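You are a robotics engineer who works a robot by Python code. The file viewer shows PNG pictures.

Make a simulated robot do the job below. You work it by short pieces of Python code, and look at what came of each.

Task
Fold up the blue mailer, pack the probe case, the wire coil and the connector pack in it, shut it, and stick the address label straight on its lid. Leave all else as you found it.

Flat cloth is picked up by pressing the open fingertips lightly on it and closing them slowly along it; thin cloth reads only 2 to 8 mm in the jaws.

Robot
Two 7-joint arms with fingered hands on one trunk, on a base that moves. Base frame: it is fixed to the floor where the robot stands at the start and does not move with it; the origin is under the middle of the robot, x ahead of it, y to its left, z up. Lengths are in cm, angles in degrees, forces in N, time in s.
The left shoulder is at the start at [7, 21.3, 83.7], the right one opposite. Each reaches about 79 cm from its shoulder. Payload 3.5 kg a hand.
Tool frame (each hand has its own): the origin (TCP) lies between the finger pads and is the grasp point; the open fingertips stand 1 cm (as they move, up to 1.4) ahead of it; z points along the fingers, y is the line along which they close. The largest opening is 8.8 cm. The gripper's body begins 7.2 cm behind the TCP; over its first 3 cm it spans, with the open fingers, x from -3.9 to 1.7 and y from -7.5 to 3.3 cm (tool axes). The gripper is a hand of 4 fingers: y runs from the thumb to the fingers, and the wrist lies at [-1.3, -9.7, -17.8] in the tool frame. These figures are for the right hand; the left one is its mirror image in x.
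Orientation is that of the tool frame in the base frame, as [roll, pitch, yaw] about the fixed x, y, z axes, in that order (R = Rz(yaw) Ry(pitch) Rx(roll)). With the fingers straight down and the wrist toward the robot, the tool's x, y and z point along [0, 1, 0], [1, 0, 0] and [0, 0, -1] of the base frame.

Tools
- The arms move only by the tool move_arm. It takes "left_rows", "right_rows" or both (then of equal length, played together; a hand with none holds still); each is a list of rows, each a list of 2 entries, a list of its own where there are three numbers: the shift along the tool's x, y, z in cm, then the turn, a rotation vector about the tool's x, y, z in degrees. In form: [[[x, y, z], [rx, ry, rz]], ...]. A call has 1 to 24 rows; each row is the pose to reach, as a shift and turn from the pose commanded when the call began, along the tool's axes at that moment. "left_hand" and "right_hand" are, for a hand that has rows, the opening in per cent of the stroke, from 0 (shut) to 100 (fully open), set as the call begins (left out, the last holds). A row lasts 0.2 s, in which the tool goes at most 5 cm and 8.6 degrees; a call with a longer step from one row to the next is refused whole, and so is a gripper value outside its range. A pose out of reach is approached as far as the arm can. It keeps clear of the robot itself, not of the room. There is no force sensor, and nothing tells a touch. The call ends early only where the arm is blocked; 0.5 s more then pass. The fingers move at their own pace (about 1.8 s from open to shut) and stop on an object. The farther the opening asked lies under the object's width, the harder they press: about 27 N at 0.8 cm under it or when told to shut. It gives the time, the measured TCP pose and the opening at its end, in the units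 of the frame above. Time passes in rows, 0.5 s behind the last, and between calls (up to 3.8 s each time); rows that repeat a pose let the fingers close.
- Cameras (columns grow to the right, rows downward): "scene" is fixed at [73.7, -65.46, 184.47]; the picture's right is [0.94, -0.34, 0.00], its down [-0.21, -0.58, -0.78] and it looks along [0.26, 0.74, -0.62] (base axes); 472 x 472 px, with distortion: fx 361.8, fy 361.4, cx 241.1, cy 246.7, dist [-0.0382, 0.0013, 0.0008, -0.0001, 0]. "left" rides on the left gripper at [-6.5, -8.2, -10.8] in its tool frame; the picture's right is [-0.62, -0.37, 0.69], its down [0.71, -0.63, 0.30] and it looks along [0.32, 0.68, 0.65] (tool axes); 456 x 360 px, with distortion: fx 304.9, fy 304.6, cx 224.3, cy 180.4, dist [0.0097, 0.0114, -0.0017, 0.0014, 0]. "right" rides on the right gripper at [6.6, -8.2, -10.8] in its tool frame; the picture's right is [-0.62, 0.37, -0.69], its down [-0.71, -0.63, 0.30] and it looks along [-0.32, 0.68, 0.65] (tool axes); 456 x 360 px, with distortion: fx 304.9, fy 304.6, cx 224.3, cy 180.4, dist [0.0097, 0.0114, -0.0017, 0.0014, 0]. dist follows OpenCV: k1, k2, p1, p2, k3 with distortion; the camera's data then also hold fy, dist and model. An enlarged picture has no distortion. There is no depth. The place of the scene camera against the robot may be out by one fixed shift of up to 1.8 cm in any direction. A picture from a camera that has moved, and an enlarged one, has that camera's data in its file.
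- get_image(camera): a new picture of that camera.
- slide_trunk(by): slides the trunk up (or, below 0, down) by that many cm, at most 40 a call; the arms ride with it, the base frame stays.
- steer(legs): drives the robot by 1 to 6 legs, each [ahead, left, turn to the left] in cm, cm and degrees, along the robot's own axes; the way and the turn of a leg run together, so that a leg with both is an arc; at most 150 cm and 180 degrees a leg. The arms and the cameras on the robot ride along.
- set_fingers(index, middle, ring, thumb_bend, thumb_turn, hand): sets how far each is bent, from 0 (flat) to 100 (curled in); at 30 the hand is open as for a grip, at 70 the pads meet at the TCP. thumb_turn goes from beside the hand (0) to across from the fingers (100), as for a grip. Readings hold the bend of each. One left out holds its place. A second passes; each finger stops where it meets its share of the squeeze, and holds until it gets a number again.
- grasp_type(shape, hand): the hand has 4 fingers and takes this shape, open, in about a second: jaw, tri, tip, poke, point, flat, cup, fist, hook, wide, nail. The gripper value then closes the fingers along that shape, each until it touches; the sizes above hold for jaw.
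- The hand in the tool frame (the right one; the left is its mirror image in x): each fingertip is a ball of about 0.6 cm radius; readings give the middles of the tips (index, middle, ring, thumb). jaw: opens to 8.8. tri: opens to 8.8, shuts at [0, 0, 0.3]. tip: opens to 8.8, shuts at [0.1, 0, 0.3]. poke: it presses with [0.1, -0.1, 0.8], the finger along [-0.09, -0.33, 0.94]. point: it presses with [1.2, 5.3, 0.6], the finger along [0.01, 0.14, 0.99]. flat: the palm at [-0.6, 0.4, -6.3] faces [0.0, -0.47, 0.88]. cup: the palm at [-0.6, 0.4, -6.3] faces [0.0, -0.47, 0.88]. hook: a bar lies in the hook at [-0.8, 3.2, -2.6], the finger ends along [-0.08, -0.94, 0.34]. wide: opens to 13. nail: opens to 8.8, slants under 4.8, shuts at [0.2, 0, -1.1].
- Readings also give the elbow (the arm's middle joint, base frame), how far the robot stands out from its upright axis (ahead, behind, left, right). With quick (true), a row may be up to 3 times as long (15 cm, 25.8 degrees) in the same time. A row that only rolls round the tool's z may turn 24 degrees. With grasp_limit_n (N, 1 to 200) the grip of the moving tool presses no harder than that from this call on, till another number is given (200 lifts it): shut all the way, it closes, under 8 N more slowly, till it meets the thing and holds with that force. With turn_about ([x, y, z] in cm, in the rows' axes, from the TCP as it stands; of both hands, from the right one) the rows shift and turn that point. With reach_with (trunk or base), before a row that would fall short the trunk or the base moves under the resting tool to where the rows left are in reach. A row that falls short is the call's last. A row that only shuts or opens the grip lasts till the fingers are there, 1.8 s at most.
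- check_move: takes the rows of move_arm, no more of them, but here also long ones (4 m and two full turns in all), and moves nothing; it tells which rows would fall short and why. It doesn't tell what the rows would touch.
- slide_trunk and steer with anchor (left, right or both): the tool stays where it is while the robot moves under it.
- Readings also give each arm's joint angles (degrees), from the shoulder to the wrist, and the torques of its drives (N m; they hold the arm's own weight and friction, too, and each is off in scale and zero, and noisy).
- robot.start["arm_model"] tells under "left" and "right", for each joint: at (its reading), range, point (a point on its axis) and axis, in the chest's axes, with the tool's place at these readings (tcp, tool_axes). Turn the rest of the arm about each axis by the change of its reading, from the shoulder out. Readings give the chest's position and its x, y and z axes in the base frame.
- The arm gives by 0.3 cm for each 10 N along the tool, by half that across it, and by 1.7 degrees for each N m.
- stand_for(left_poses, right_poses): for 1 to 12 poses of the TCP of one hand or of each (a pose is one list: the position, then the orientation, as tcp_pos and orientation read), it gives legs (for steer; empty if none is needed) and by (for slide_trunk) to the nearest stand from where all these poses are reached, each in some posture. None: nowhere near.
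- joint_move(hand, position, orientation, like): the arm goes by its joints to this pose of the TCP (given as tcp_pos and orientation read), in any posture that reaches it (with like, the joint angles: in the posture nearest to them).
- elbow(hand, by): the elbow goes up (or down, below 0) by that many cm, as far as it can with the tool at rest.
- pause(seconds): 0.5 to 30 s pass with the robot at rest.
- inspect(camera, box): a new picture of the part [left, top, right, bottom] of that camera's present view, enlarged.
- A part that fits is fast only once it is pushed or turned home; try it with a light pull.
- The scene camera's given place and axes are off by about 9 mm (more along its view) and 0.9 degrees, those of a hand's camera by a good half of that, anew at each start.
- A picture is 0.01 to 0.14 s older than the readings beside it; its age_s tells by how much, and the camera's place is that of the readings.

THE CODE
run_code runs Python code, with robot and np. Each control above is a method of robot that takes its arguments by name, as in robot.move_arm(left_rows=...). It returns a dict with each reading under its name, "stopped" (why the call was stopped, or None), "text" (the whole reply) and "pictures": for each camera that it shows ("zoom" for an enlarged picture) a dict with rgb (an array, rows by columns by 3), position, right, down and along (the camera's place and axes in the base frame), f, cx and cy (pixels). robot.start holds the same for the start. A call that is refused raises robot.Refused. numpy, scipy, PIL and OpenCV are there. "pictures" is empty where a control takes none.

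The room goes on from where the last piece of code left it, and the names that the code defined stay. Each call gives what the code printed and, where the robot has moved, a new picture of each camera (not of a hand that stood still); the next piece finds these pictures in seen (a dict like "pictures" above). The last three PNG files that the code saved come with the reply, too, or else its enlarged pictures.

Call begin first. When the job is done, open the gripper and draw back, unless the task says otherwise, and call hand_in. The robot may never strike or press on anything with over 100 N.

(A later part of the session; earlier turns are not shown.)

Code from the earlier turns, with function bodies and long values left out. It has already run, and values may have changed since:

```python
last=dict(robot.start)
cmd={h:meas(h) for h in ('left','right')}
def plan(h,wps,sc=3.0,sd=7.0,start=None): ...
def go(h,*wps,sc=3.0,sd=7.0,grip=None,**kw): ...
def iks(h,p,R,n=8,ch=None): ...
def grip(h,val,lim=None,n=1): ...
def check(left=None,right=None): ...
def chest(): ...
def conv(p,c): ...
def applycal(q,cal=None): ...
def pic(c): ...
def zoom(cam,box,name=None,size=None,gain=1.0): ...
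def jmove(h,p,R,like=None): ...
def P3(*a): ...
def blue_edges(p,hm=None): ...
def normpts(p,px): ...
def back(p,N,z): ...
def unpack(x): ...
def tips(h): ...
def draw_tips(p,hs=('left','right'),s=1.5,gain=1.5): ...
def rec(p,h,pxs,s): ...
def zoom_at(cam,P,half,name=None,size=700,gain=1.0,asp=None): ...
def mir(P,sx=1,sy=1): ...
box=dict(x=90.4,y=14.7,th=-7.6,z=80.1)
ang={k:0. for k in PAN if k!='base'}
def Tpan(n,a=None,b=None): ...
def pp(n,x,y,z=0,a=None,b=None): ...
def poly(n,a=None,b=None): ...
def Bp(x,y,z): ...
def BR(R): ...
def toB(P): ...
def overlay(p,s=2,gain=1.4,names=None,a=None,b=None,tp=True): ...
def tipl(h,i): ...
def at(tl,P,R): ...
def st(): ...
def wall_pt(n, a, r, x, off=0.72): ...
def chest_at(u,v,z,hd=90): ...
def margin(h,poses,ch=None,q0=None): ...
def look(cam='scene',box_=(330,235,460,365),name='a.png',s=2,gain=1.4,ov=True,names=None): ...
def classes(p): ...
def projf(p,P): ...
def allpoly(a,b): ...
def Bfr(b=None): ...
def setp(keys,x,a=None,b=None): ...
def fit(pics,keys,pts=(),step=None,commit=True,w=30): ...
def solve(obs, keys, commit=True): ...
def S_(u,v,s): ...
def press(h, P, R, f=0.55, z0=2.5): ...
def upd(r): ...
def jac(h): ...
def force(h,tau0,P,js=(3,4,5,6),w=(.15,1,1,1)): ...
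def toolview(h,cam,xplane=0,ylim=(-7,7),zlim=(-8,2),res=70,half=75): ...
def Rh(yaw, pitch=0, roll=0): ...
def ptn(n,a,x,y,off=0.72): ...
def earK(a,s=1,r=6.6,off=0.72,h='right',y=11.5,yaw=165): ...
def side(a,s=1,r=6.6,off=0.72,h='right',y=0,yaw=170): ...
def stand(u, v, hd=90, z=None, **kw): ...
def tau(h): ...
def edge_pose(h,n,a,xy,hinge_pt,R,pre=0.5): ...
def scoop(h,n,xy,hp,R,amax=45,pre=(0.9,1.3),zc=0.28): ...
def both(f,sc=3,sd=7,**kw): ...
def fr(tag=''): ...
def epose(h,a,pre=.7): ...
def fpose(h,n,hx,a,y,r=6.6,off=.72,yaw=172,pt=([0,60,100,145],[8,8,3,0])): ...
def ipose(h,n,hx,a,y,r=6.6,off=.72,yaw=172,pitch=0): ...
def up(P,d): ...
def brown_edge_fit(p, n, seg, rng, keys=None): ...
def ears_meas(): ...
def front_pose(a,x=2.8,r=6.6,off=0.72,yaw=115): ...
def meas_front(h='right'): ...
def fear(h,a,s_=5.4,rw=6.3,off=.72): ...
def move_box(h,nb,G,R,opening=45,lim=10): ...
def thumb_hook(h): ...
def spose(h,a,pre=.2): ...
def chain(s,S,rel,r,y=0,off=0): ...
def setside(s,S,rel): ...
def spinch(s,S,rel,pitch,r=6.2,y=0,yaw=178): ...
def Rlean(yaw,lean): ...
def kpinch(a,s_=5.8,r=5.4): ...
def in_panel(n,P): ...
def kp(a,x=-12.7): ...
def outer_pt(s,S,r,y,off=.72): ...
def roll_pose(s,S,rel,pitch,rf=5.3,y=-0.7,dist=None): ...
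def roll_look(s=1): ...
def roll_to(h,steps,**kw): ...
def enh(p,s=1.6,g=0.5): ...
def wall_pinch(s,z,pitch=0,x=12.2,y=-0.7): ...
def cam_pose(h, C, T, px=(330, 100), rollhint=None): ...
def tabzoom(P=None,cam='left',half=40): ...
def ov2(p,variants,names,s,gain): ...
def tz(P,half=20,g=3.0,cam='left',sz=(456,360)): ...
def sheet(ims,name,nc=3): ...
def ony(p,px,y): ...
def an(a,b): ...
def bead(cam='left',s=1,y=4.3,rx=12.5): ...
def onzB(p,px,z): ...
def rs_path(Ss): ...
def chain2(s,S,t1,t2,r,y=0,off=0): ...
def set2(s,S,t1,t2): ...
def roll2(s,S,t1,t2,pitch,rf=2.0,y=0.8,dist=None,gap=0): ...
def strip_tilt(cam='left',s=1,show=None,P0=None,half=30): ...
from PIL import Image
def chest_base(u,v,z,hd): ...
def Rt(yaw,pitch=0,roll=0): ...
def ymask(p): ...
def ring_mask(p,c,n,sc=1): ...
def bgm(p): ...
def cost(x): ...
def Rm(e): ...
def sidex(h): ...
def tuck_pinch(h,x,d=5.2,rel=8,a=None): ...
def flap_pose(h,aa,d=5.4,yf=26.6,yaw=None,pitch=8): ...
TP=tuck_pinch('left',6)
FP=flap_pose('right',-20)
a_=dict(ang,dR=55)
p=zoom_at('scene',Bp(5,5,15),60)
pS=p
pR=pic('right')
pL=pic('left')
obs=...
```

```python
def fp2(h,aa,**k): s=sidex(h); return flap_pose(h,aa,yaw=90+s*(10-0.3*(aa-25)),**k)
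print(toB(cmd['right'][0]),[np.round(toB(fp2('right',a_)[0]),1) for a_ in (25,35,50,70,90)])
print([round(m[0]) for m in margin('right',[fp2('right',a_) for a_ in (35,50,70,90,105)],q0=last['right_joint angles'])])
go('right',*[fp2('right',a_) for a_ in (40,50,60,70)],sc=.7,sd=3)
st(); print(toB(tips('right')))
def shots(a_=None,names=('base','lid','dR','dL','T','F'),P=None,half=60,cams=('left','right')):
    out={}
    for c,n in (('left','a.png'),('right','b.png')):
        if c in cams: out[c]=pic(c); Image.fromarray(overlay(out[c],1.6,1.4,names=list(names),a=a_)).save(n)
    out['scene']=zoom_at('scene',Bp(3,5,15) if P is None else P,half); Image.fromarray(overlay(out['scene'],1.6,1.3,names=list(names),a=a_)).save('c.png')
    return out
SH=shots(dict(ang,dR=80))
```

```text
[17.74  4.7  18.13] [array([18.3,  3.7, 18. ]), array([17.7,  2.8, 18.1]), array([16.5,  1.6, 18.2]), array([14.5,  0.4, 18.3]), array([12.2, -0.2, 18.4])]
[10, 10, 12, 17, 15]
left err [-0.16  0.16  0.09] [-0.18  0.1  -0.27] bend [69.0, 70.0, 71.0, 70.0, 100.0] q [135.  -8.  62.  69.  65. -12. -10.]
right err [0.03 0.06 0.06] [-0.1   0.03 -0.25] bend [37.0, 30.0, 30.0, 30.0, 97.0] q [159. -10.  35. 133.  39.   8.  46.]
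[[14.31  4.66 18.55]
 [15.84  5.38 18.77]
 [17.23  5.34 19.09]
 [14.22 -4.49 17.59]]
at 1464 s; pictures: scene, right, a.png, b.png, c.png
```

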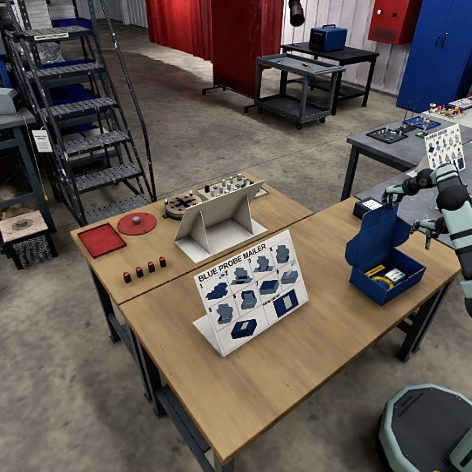

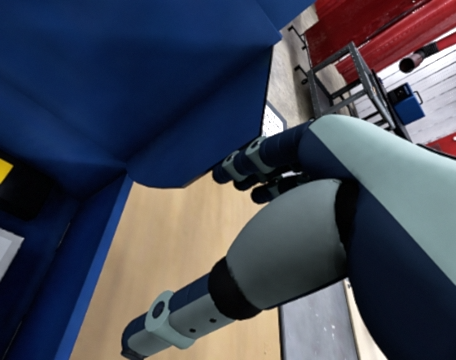

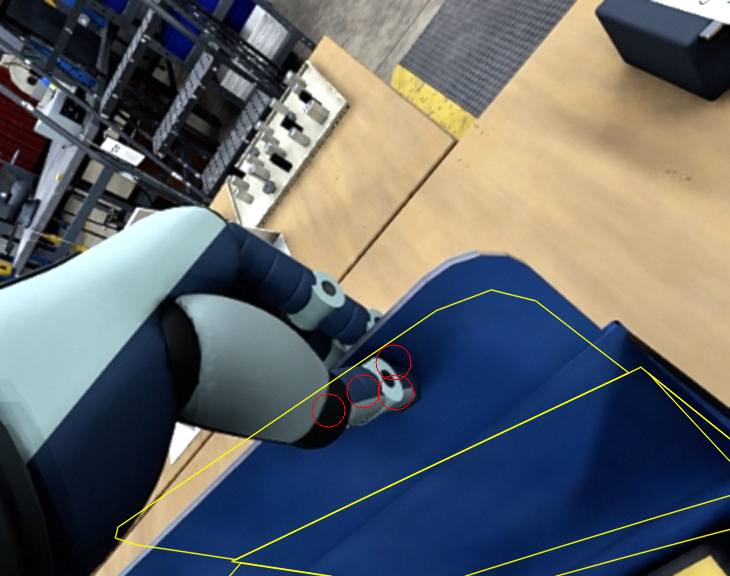

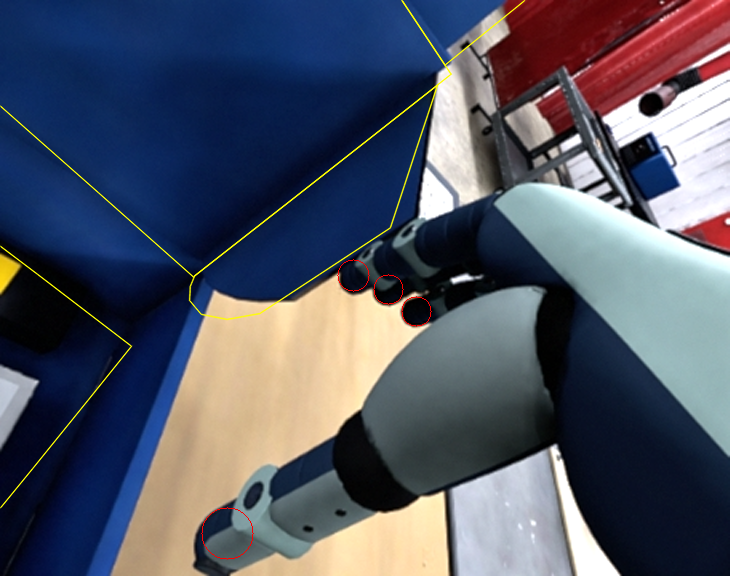

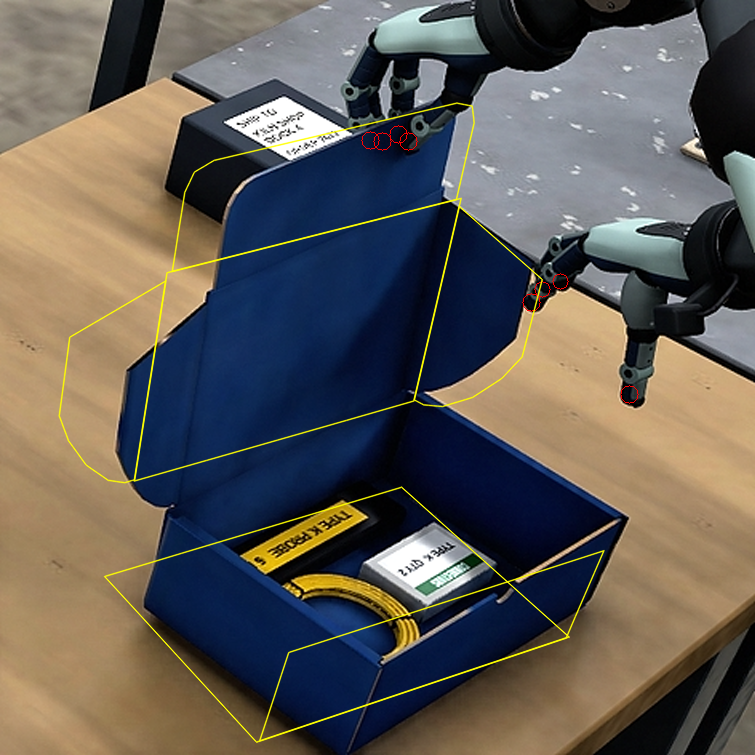

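```python
pS,pR,pL=SH['scene'],SH['right'],SH['left']
obs=[(pS,'base',(12.85,-8.25),S_(589,604,1.6)),(pS,'base',(-12.85,8.25),S_(146,606,1.6)),(pS,'F',(12.6,-16.1),S_(626,517,1.6)),(pS,'F',(-12.6,-16.1),S_(383,667,1.6)),(pS,'dL',(-18.7,29.1),S_(128,371,1.6)),(pS,'dR',(18.7,29.1),S_(534,268,1.6)),(pS,'lid',(-11.8,32.1),S_(208,293,1.6)),(pS,'dR',(18.7,23.2),S_(517,337,1.6)),
(pR,'dR',(18.7,23.2),S_(296,300,1.6)),(pR,'lid',(11.8,32.1),S_(441,66,1.6)),(pL,'lid',(11.8,32.1),S_(615,324,1.6))]
solve(obs,['x','y','th','lid','dR'],commit=False)
solve(obs,['x','y','th','lid','dR','z','tilt','K'],commit=False)
solve(obs,['x','y','th','lid','dR'])
Image.fromarray(overlay(pS,1.6,1.3,names=['base','lid','dR','dL','T','F'])).save('c.png')
print(toB(tips('left')),toB(tips('right')))
Rr,tr=Tpan('dR'); print((tips('right')-tr)@Rr)
```

```text
{'x': 95.1, 'y': 16.8, 'th': -2.1, 'lid': -2.5, 'dR': 85.3} res [ 1.3 -1.2  1.4 -0.2  0.3 -0.1 -1.4  0.3 -3.2  3.8 -0.7 -4.3 -1.9  3.7 -1.   0.6 -0.4  0.1  8.2 -2.3  1.3  1.4]
{'x': 95.1, 'y': 16.8, 'th': -1.9, 'lid': -2.9, 'dR': 84.9, 'z': 79.9, 'tilt': -0.0, 'K': 85.6} res [ 0.6 -1.   1.3  0.4 -0.4  0.2 -1.4  0.9 -3.3  4.7 -1.3 -4.1 -2.3  4.6 -1.5  0.8 -0.2  0.8  6.5 -0.8  1.9  0.2]
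{'x': 95.1, 'y': 16.8, 'th': -2.1, 'lid': -2.5, 'dR': 85.3} res [ 1.3 -1.2  1.4 -0.2  0.3 -0.1 -1.4  0.3 -3.2  3.8 -0.7 -4.3 -1.9  3.7 -1.   0.6 -0.4  0.1  8.2 -2.3  1.3  1.4]
[[ 6.33 12.05 28.99]
 [ 4.73 12.07 28.96]
 [ 3.41 12.11 29.46]
 [ 5.96 11.05 29.07]] [[12.68  2.91 18.55]
 [14.32  3.3  18.77]
 [15.67  2.98 19.09]
 [10.72 -6.03 17.59]]
[[19.1  26.   -0.28]
 [18.88 26.27 -1.95]
 [19.36 26.55 -3.27]
 [27.66 23.94  2.39]]
at 1464 s; pictures: c.png
```

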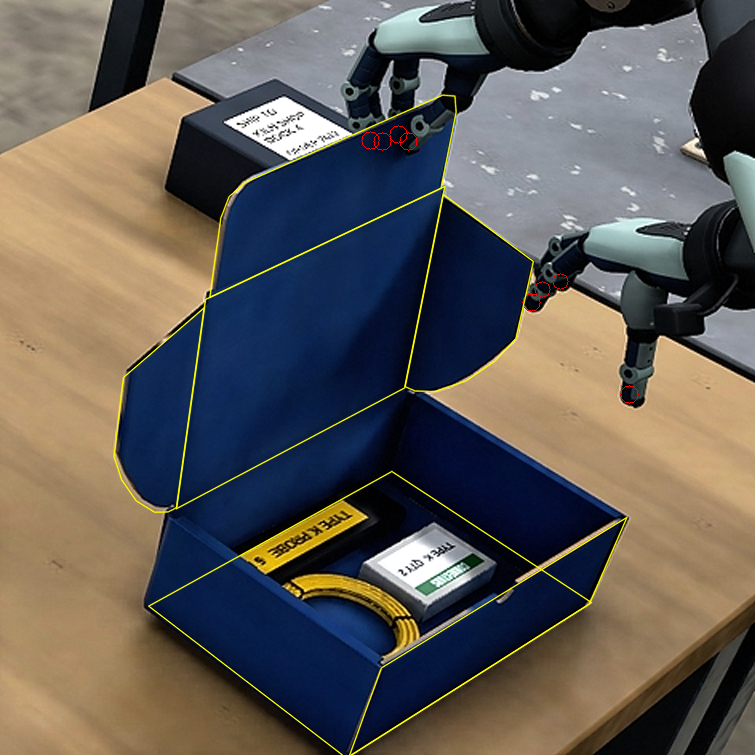

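```python
def fp3(h,aa,d=5.2,yf=26.6,yaw=None):
    s=sidex(h); return flap_pose(h,aa,d=d,yf=yf,yaw=90+s*(yaw if yaw is not None else 0))
go('right',*[fp3('right',a_,d=7.2,yaw=-8) for a_ in (75,65,55,42)],sc=.7,sd=3)
go('right',fp3('right',42,d=5.0,yaw=0),sc=.7,sd=3)
st()
SH=shots(dict(ang,dR=60),cams=('right',))
```

```text
left err [-0.15  0.17  0.  ] [-0.08  0.1   0.13] bend [70.0, 71.0, 72.0, 71.0, 100.0] q [135.  -8.  62.  69.  65. -12.  -9.]
right err [0.12 0.09 0.04] [ 0.4  -0.12 -0.64] bend [31.0, 31.0, 30.0, 30.0, 97.0] q [156.   6.  20. 131.  24.  20.  11.]
at 1469 s; pictures: scene, right, b.png, c.png
```

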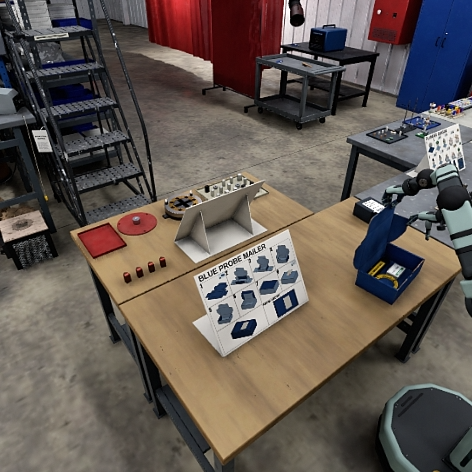

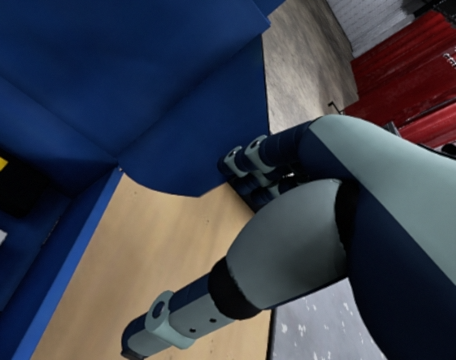

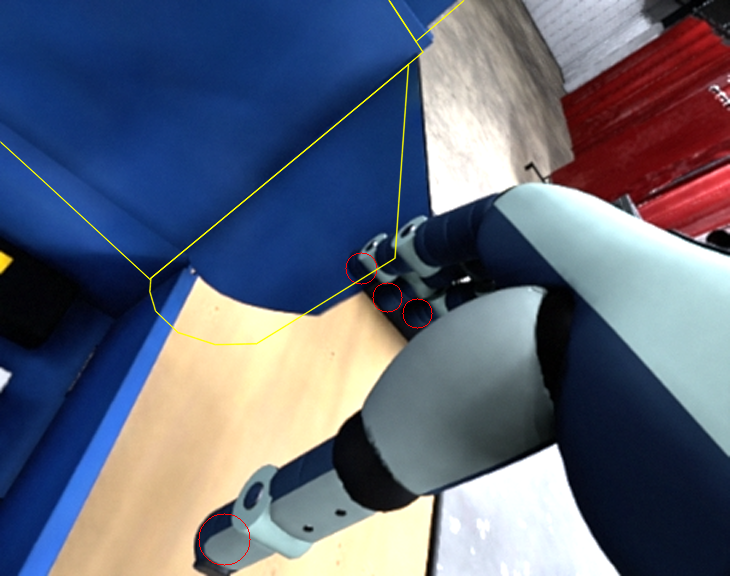

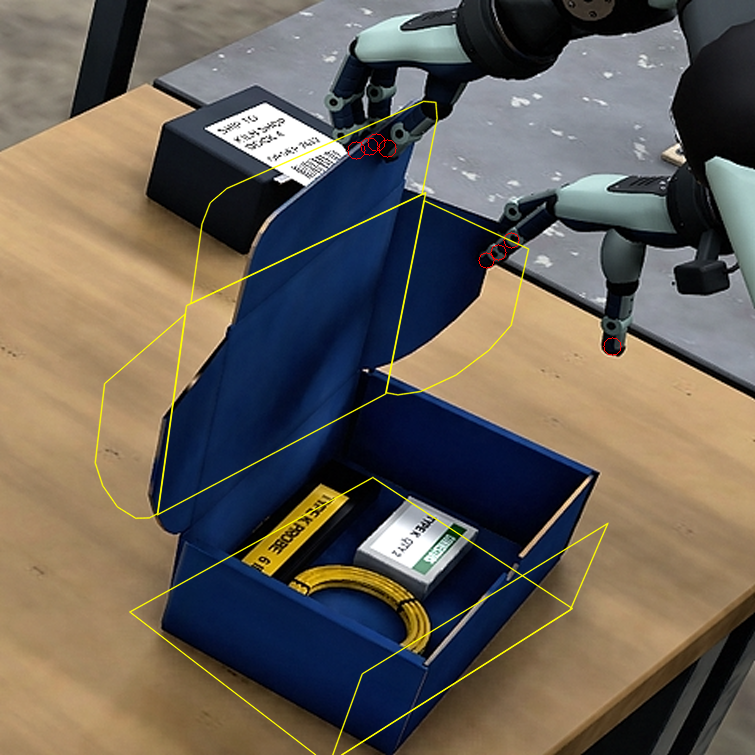

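```python
pS,pR=SH['scene'],SH['right']; pL=pic('left')
obs=[(pS,'base',(12.85,-8.25),S_(560,559,1.6)),(pS,'base',(-12.85,8.25),S_(163,627,1.6)),(pS,'F',(12.6,-16.1),S_(597,473,1.6)),(pS,'F',(-12.6,-16.1),S_(428,667,1.6)),(pS,'dL',(-18.7,29.1),S_(164,416,1.6)),(pS,'lid',(-11.8,32.1),S_(230,328,1.6)),(pS,'dR',(18.7,23.2),S_(479,294,1.6)),
(pR,'dR',(18.7,23.2),S_(318,315,1.6)),(pR,'lid',(11.8,32.1),S_(432,40,1.6))]
solve(obs,['x','y','th','lid','dR'])
Image.fromarray(overlay(pS,1.6,1.3,names=['base','lid','dR','dL','T','F'])).save('c.png')
print(toB(tips('left')),toB(tips('right')))
Rr,tr=Tpan('dR'); print((tips('right')-tr)@Rr)
zoom('right',[190,100,320,220],'b.png',700,2.2)
```

```text
{'x': 97.3, 'y': 17.3, 'th': 9.7, 'lid': 1.4, 'dR': 52.9} res [ 0.3  0.8 -0.4 -0.6 -1.1  1.9  1.1 -1.6  0.7 -0.5  0.4 -1.1 -0.2  0.1  0.   0.2 -0.1 -0.8]
[[ 6.28 10.53 28.83]
 [ 5.07 10.5  29.02]
 [ 3.49 10.69 29.37]
 [ 5.77  9.55 28.97]] [[14.99  3.81 18.51]
 [16.64  3.66 18.44]
 [17.9   3.48 18.91]
 [13.34 -5.88 17.27]]
[[18.25 26.48  0.87]
 [19.36 26.4  -0.35]
 [20.28 26.86 -1.24]
 [24.92 24.69  7.97]]
at 1469 s; pictures: c.png, b.png
```

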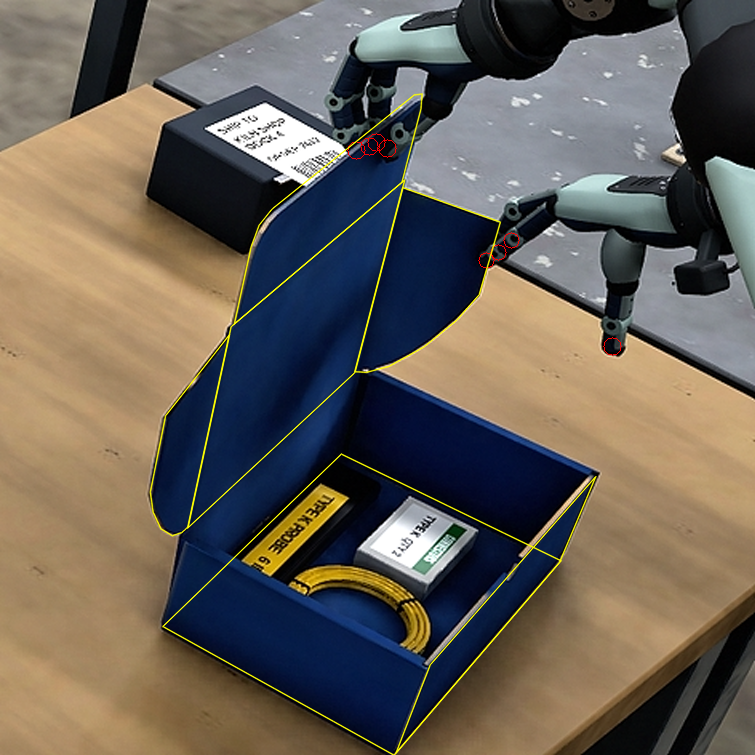

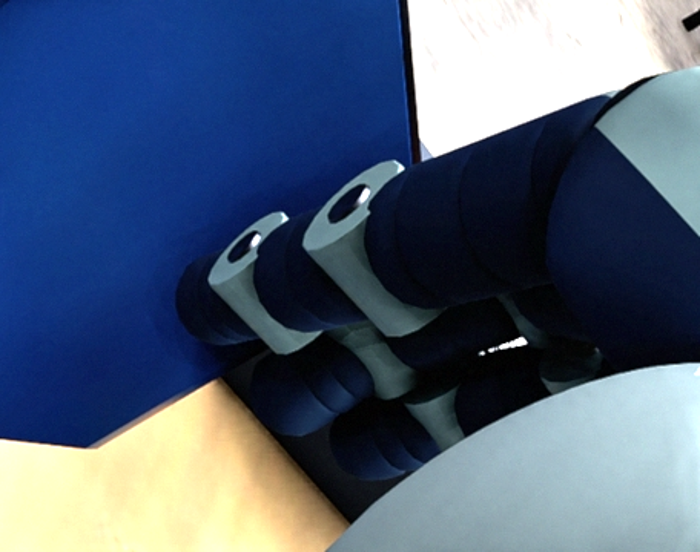

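```python
P0=cmd['right'][0]; Bm=BR(np.eye(3))
go('right',(P0+Bm@[0.3,-3,0],None),sc=1)
go('right',(P0+Bm@[9,-3,2],Rh(110,20)),sc=2,grip=6)
def fpush(h,aa,d=4.6,yf=26.3,yaw=45,pitch=35):
    s=sidex(h); n='dR' if s>0 else 'dL'
    return at([s*0.5,0.8,0.3],ptn(n,aa,s*(11.8+d),yf),Rh(90+s*yaw,pitch))
print([round(m[0]) for m in margin('right',[fpush('right',a_) for a_ in (25,50,70,90,115)],q0=last['right_joint angles'])])
go('right',(Bp(21,4.5,18.3),Rh(135,35)),sc=2)
st()
SH=shots(cams=('right',))
```

```text
[47, 41, 37, 35, 33]
left err [ 0.04  0.14 -0.05] [-0.18  0.3   0.03] bend [70.0, 71.0, 72.0, 70.0, 100.0] q [135.  -8.  62.  69.  65. -12.  -9.]
right err [-0.03  0.15  0.06] [0.09 0.3  0.29] bend [68.0, 68.0, 67.0, 68.0, 100.0] q [132.  50.  10.  99. -37. -20. -77.]
at 1473 s; pictures: scene, right, b.png, c.png
```

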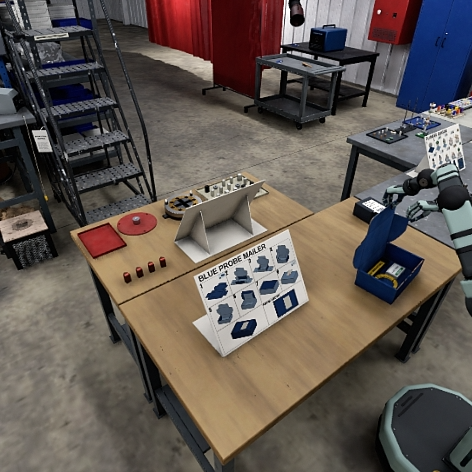

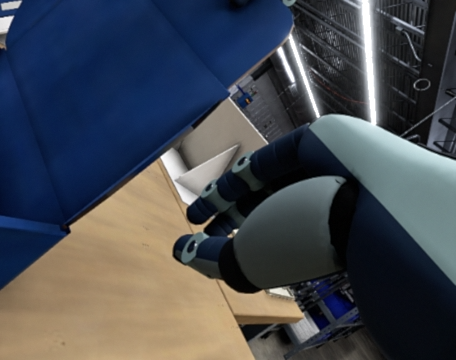

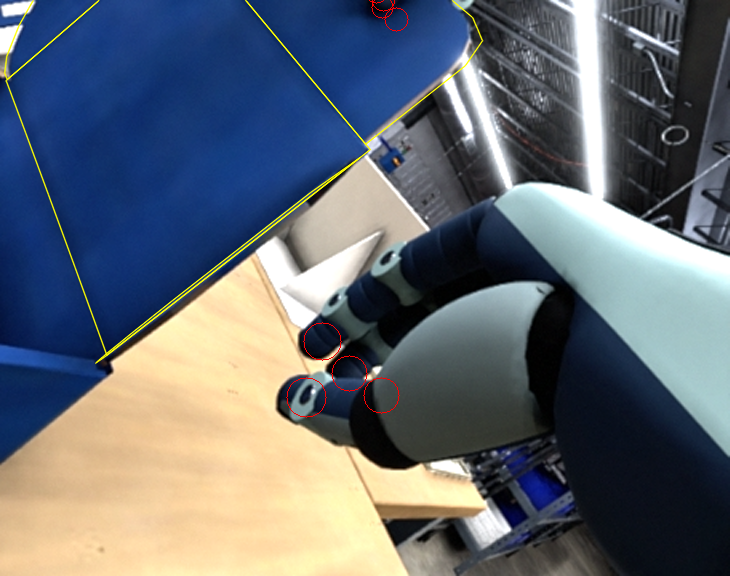

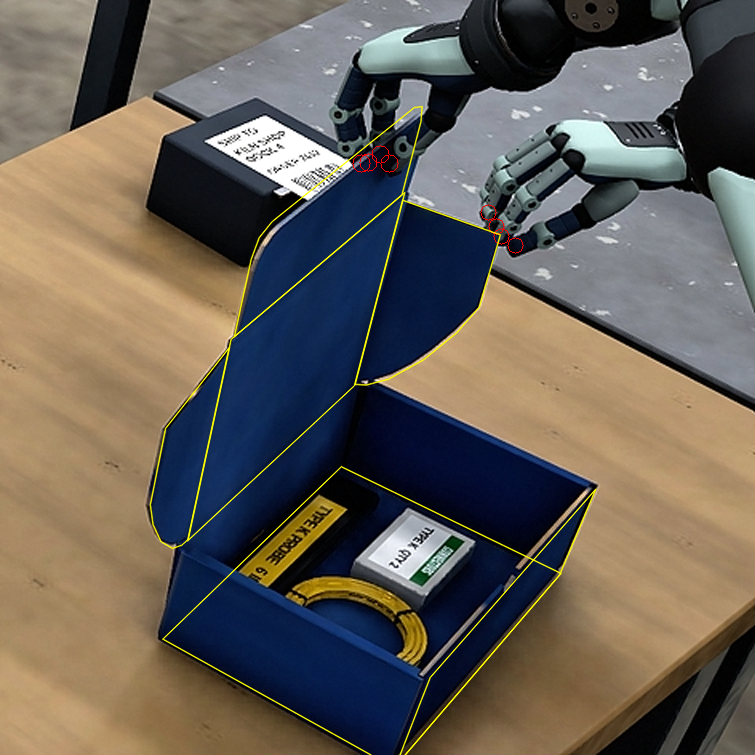

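```python
go('right',fpush('right',38,d=5),sc=1.2)
go('right',*[fpush('right',a_) for a_ in (50,60,70,80,90,100)],sc=.6,sd=3)
st()
SH=shots(dict(ang,dR=100),cams=('right',))
```

```text
left err [-0.04  0.09  0.11] [-0.28  0.3   0.03] bend [70.0, 71.0, 72.0, 70.0, 100.0] q [135.  -8.  62.  69.  65. -12.  -9.]
right err [ 0.07  0.12 -0.02] [-0.05  0.28  0.19] bend [67.0, 68.0, 67.0, 68.0, 100.0] q [130.  43.  15. 109. -34.  -6. -78.]
at 1478 s; pictures: scene, right, b.png, c.png
```

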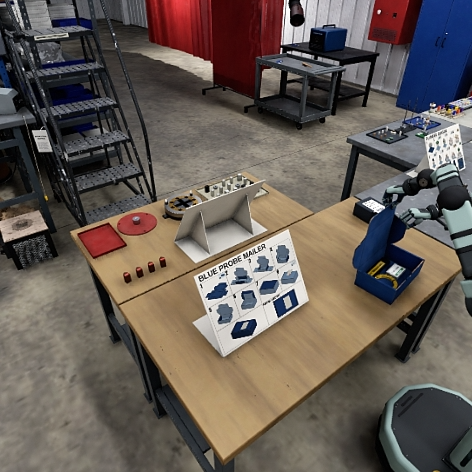

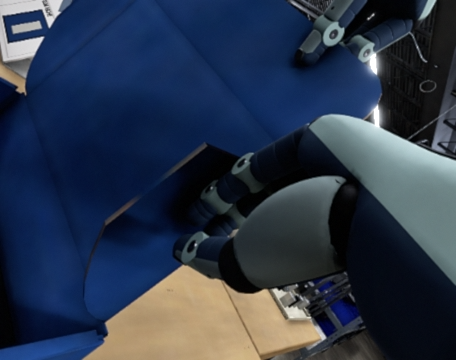

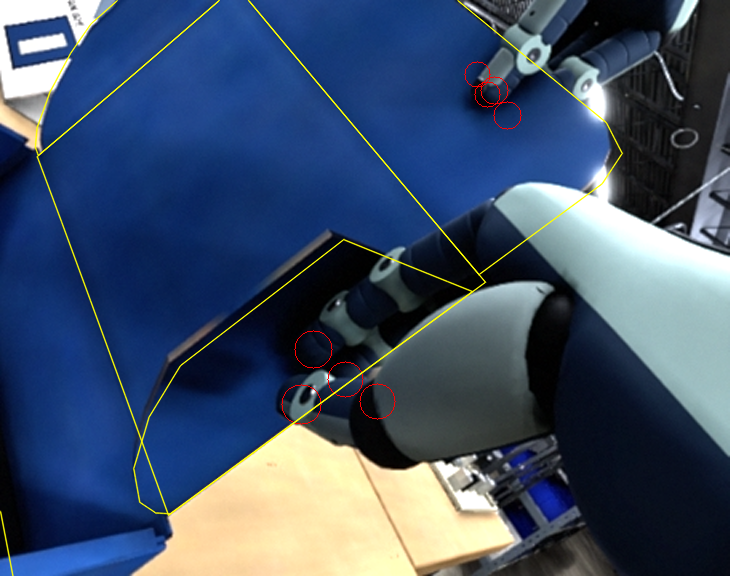

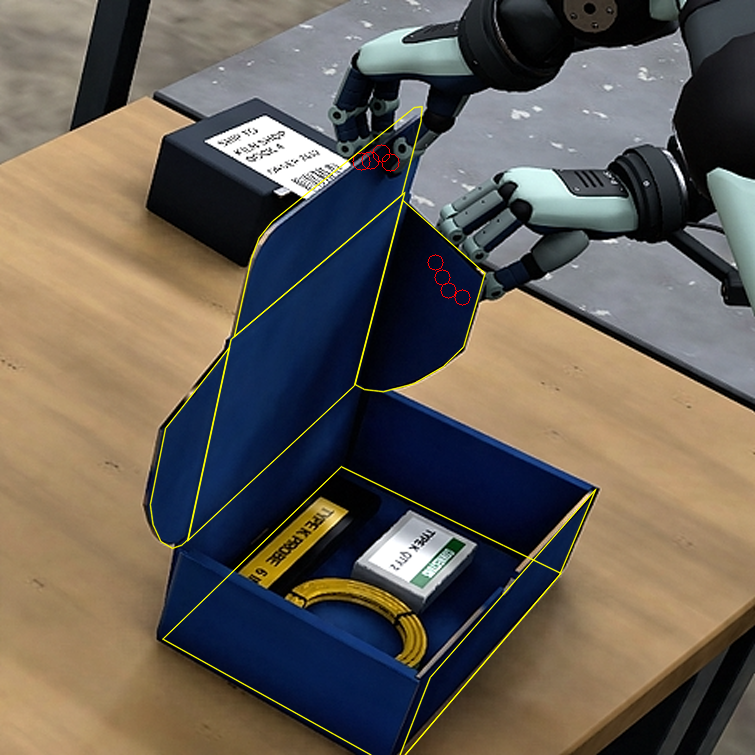

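```python
go('right',fpush('right',108),sc=.5,sd=3); upd(robot.pause(seconds=3))
go('right',*[fpush('right',a_) for a_ in (95,80,65,50)],sc=1,sd=3)
go('right',(Bp(19,1,19),Rh(135,35)),sc=1.5)
upd(robot.pause(seconds=3))
SH=shots(dict(ang,dR=82),cams=('right',))
```

```text
at 1489 s; pictures: scene, right, b.png, c.png
```

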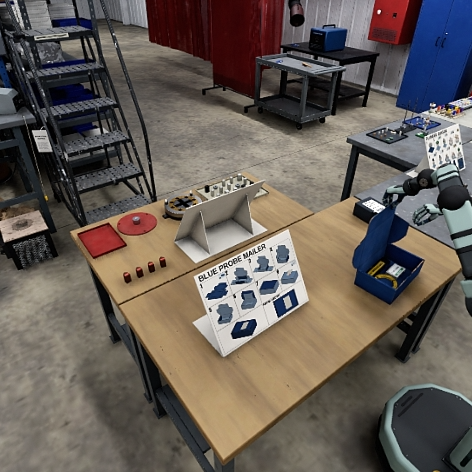

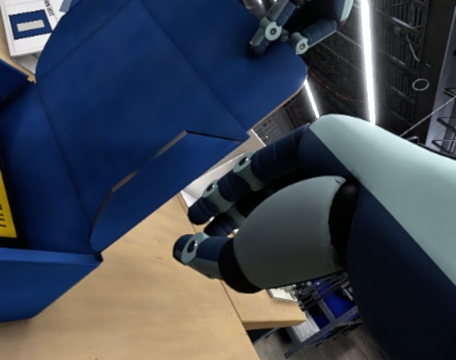

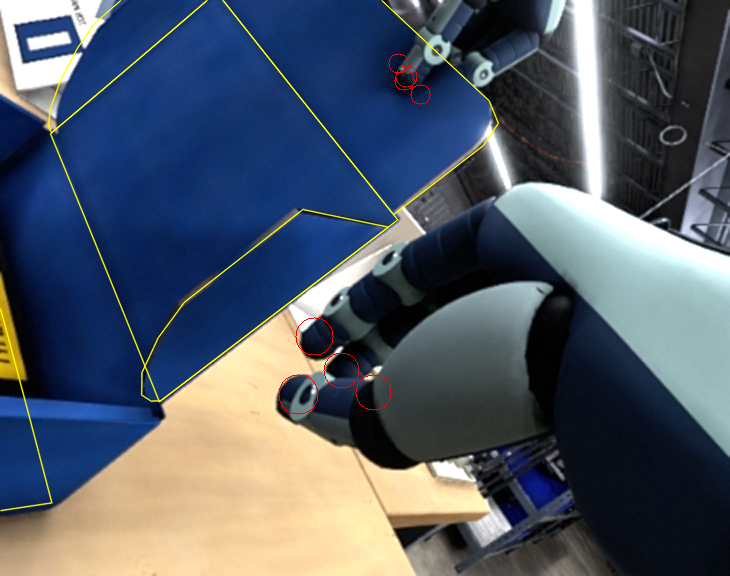

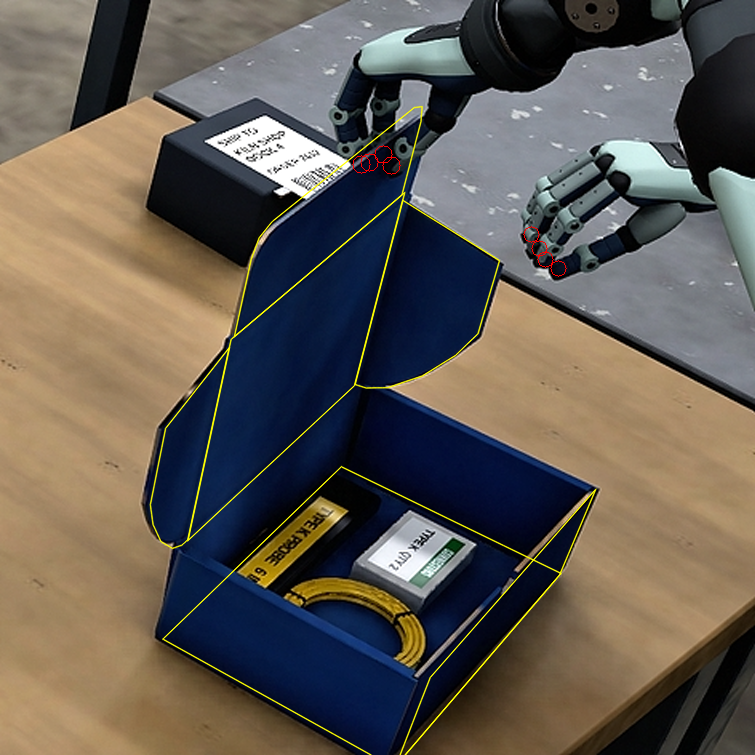

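```python
ang['dR']=82; box['th']-=0.7
Rs=Rh(150,25)
go('right',(Bp(19,-6,12),Rs),(Bp(16,-6,4.5),Rs),sc=2.5)
go('right',(Bp(10.8,-5.2,4.5),Rs),sc=.6)
go('right',(Bp(15,-6,5),Rs),(Bp(24,-10,17),Rh(140,25)),sc=2.5)
grip('left',60,None,n=5)
go('left',up(cmd['left'],5),sc=1.5)
go('left',(np.array([85,14,114.]),Rt(75,12)),(np.array([68,9,100.]),Rt(35,25)),grip=100)
go('right',(np.array([123,9,97.]),Rt(150,25)),grip=100)
SH=shots(P=np.array([96,20,93.]))
```

```text
left width 5.3 bend [46.0, 46.0, 45.0, 46.0, 100.0]
at 1507 s; pictures: scene, right, left, a.png, b.png, c.png
```

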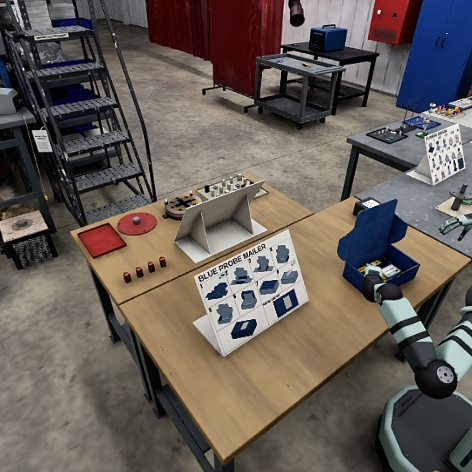

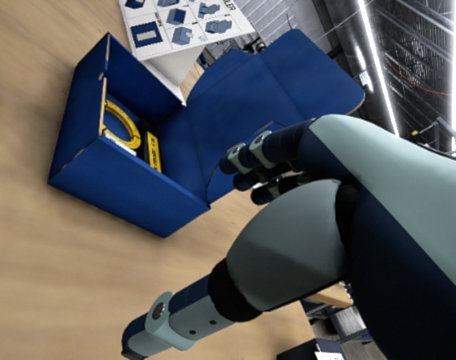

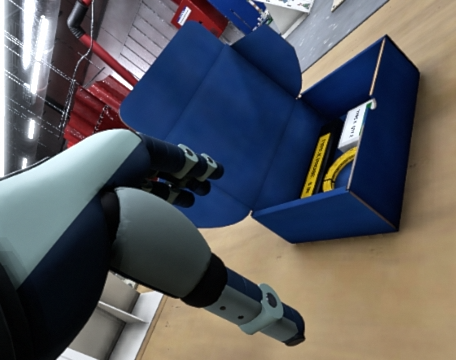

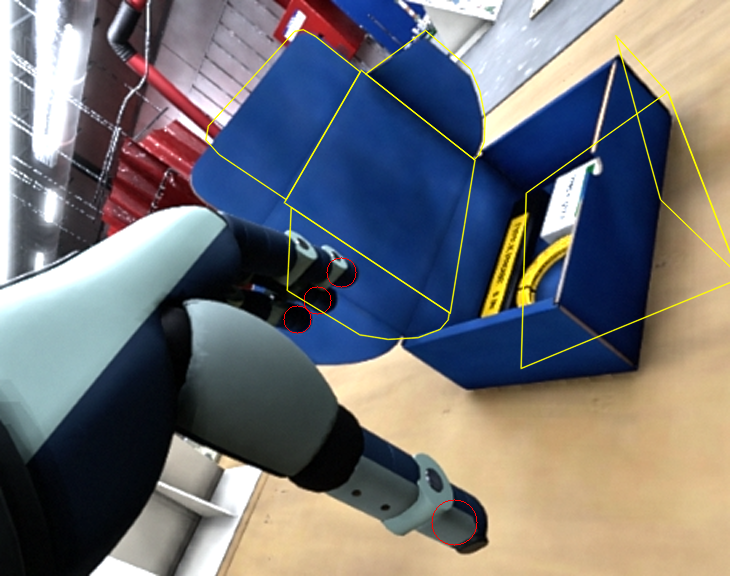

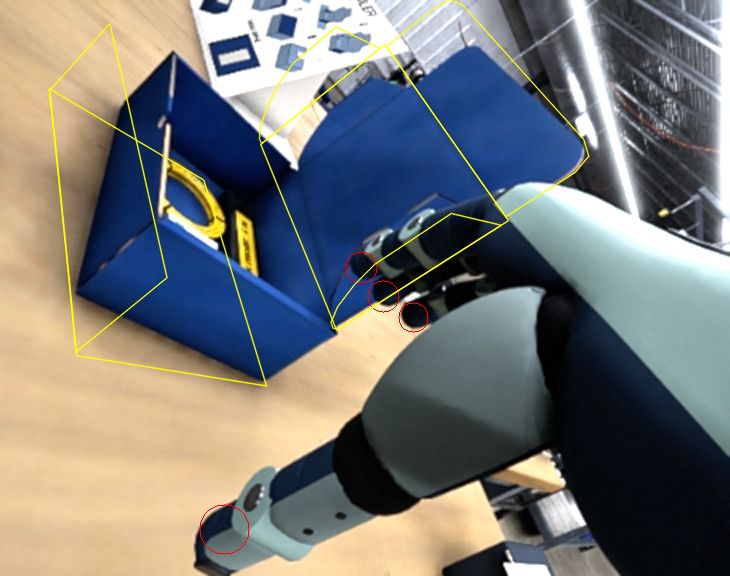

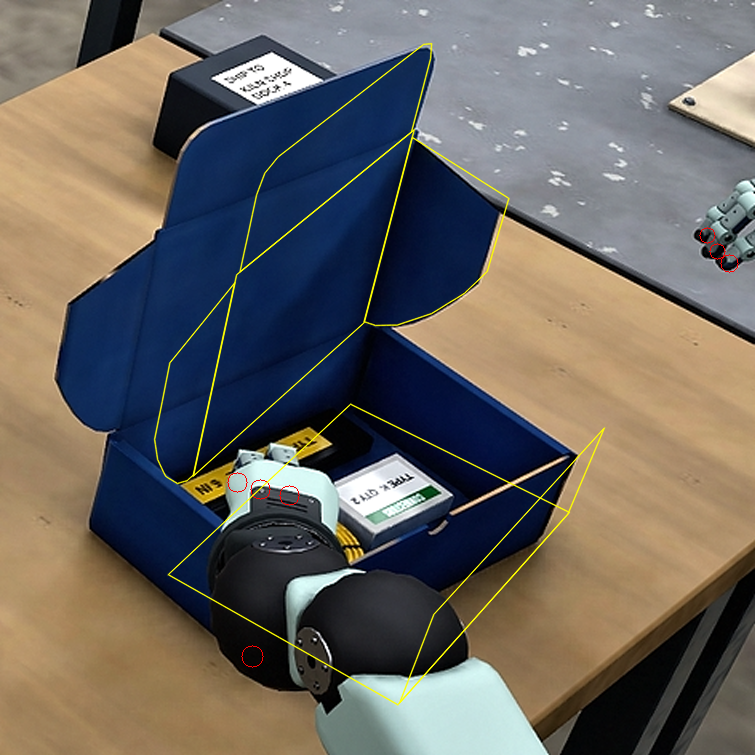

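```python
pS,pR,pL=SH['scene'],SH['right'],SH['left']; k=1.6
obs=[(pL,'base',(-12.85,-8.25),S_(636,369,k)),(pL,'base',(-12.85,8.25),S_(470,389,k)),(pL,'base',(12.85,-8.25),S_(671,113,k)),(pL,'F',(-12.6,-16.1),S_(557,303,k)),(pL,'F',(12.6,-16.1),S_(619,57,k)),(pL,'dR',(18.7,29.1),S_(421,38,k)),
(pR,'base',(12.85,-8.25),S_(78,291,k)),(pR,'base',(12.85,8.25),S_(263,381,k)),(pR,'base',(-12.85,-8.25),S_(121,105,k)),(pR,'F',(12.6,-16.1),S_(162,217,k)),(pR,'F',(-12.6,-16.1),S_(173,53,k)),(pR,'dR',(18.7,29.1),S_(436,194,k)),
(pS,'dL',(-18.7,29.1),S_(68,305,k)),(pS,'lid',(-11.8,32.1),S_(158,231,k)),(pS,'dR',(18.7,29.1),S_(500,209,k)),(pS,'lid',(11.8,32.1),S_(416,132,k))]
solve(obs,['x','y','th','F','K','lid','dR'])
for cu in (95.5,90,86):
    ch=chest_at(cu,-28,114); print(cu)
    print(' hold',[(round(m[0]),np.round(m[1])) for m in margin('right',[tuck_pinch('right',-8.5),up(tuck_pinch('right',-8.5),5)],ch=ch)])
    print(' flap',[round(m[0]) for m in margin('left',[fpush('left',a_,yaw=max(45,85-0.7*a_),pitch=40) for a_ in (-20,0,30,60,90,110)],ch=ch)])
```

```text
{'x': 94.5, 'y': 20.2, 'th': -5.6, 'F': 90.5, 'K': 85.7, 'lid': 1.8, 'dR': 79.7} res [ 0.9 -0.7 -2.4 -0.4  0.4  3.2  0.6 -1.5 -2.   2.1  1.8 -1.5 -1.2  0.2  0.1 -1.  -1.   1.6 -1.8 -0.3 -0.1  0.5  0.4 -0.4  0.3 -1.4 -0.1  0.1 -0.6  0.8 -0.9
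 -0.5]
95.5
 hold [(2, array([133., -21.,  54.,  56.,  62., -19.,  -5.])), (0, array([133., -23.,  57.,  43.,  70., -23., -16.]))]
 flap [-3, 31, 55, 37, 33, 32]
90
 hold [(14, array([135.,  -9.,  55.,  71.,  60., -13.,  -3.])), (11, array([140., -12.,  52.,  65.,  60., -22.,  -7.]))]
 flap [-3, 40, 57, 35, 31, 31]
86
 hold [(21, array([137.,  -2.,  53.,  79.,  58., -11.,  -3.])), (19, array([142.,  -4.,  52.,  73.,  59., -19.,  -7.]))]
 flap [-2, 46, 58, 34, 31, 31]
at 1507 s; pictures: none, as the robot has not moved
```

```python
go('right',(np.array([124,6,104.]),Rt(120,20)),grip=60)
stand(88,-28,90,115)
TP=tuck_pinch('right',-8.3)
print(cmd['left'][0],cmd['right'][0])
wps=[(Bp(12,-8,33),Rh(105,12)),(Bp(-5,2,35.5),Rh(90,6)),up(TP,5)]
print(check(right=plan('right',wps+[TP])))
print([round(m[0]) for m in margin('left',[flap_pose('left',a_,d=4.6) for a_ in (-20,0,30,60,90,110)])])
go('right',*wps)
st()
SH=shots(P=Bp(-5,5,18))
```

```text
chest [ 88.   -27.64 114.29] hd 89.3
[ 60.48  10.78 100.19] [116.46   7.56 103.9 ]
right hand would fall short: row 3, 4, 5, 6, 7, 8, 9, 10, 11, 12, 13, 14, 15, 16, 17 (row 3: the arm would meet the robot's body; short by 0.7 cm and 1.0 degrees; another posture of the arm reaches the last pose; with reach_with the robot looks for a place from which the rows are in reach)
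right fingertips at the last pose, as now bent (base frame): [[155.5, 33.7, 109.5], [156.9, 34.0, 109.5], [158.3, 34.3, 109.8], [157.4, 27.4, 109.0]]
[37, 33, 26, 23, 24, 20]
right hand would fall short: row 3, 4, 5, 6, 7, 8, 9, 10, 11, 12, 13, 14, 15 (row 3: the arm would meet the robot's body; short by 0.7 cm and 1.0 degrees; another posture of the arm reaches the last pose; with reach_with the robot looks for a place from which the rows are in reach)
right fingertips at the last pose, as now bent (base frame): [[155.5, 33.7, 114.5], [156.9, 33.9, 114.5], [158.3, 34.3, 114.8], [157.4, 27.4, 114.0]]
Traceback (most recent call last):
  File "code242", line 8, in <module>
    go('right',*wps)
    ~~^^^^^^^^^^^^^^
  File "code7", line 37, in go
    return play(**{h:plan(h,wps,sc,sd),h[0]+'h':grip},**kw)
  File "code28", line 12, in play
    if 'short' in t: print(t[:600]); raise RuntimeError('unreachable')
                                     ^^^^^^^^^^^^^^^^^^^^^^^^^^^^^^^^^
RuntimeError: unreachable
at 1511 s; pictures: scene, right, left
```

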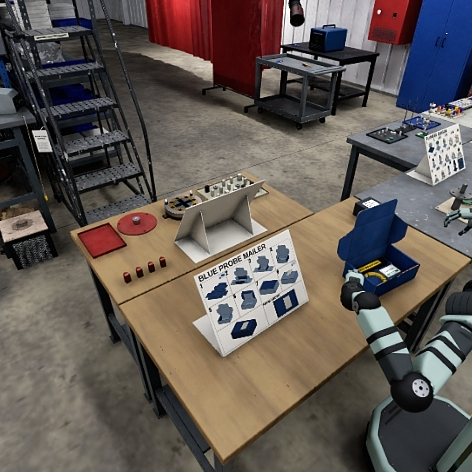

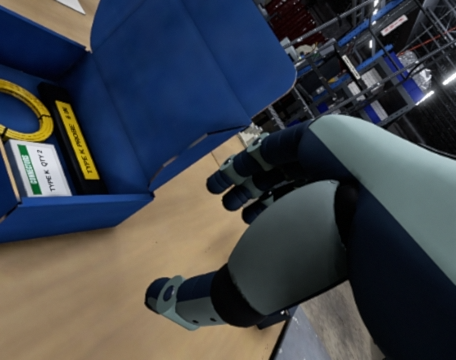

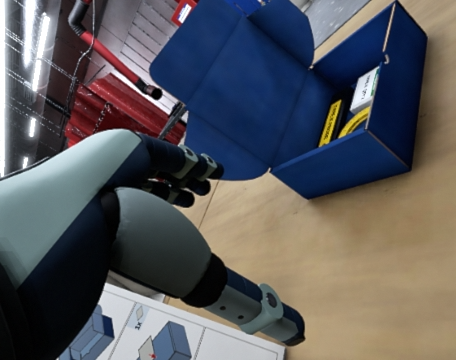

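```python
print(np.round(last['right_joint angles']))
for w1 in [[(Bp(22,2,28),Rh(105,20)),(Bp(16,8,36),Rh(95,15))],[(Bp(24,4,22),Rh(110,20)),(Bp(22,10,35),Rh(100,15))],[(Bp(18,-3,26),Rh(110,25)),(Bp(5,2,35),Rh(100,20))]]:
    print(check(right=plan('right',w1+[up(TP,5),TP]))[:330]); print()
print([(np.round(q),round(m),np.round(e)) for q,m,e in iks('right',*up(TP,5))])
```

```text
[172.  14. -60. 146. -60. -10. -76.]
right hand would fall short: row 10, 11, 12, 13, 14, 15, 16, 17, 18, 19, 20 (row 10: the arm would meet the robot's body; short by 0.9 cm and 0.0 degrees; another posture of the arm reaches the last pose; with reach_with the robot looks for a place from which the rows are in reach)
right fingertips at the last pose, as now bent 

every row is in reach
right fingertips at the last pose, as now bent (base frame): [[155.5, 33.7, 109.5], [156.9, 34.0, 109.5], [158.3, 34.3, 109.8], [157.4, 27.4, 109.0]]

right hand would fall short: row 6, 7, 8, 9, 10, 11, 12, 13, 14, 15, 16, 17, 18 (row 6: the arm would meet the robot's body; short by 0.7 cm and 0.0 degrees; another posture of the arm reaches the last pose; with reach_with the robot looks for a place from which the rows are in reach)
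right fingertips at the last pose, as now be

[(array([143.,  -8.,  54.,  70.,  60., -20.,  -7.]), 15, array([103.,  -1., 135.])), (array([  78.,  -11.,  144.,   78.,  -21.,  115., -161.]), 0, array([103.,   7., 109.]))]
at 1511 s; pictures: scene
```

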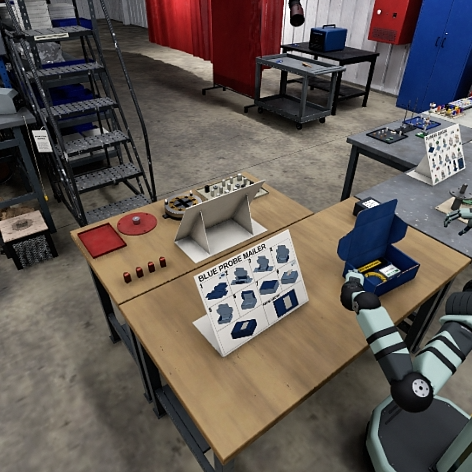

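```python
go('right',(Bp(24,4,22),Rh(110,20)),(Bp(22,10,35.5),Rh(100,15)),up(TP,5))
st()
SH=shots(P=Bp(-5,5,18))
```

```text
left err [-0.18 -0.14 -0.05] [ 0.2  -0.11 -0.1 ] bend [30.0, 31.0, 30.0, 30.0, 97.0] q [ 141.  107.   60.  128.   53.  -26. -106.]
right err [-0.25 -0.11  0.04] [-0.11 -0.09 -0.08] bend [46.0, 46.0, 46.0, 46.0, 99.0] q [156. -18.  28.  78.  28. -33.  15.]
at 1516 s; pictures: scene, right, a.png, b.png, c.png
```

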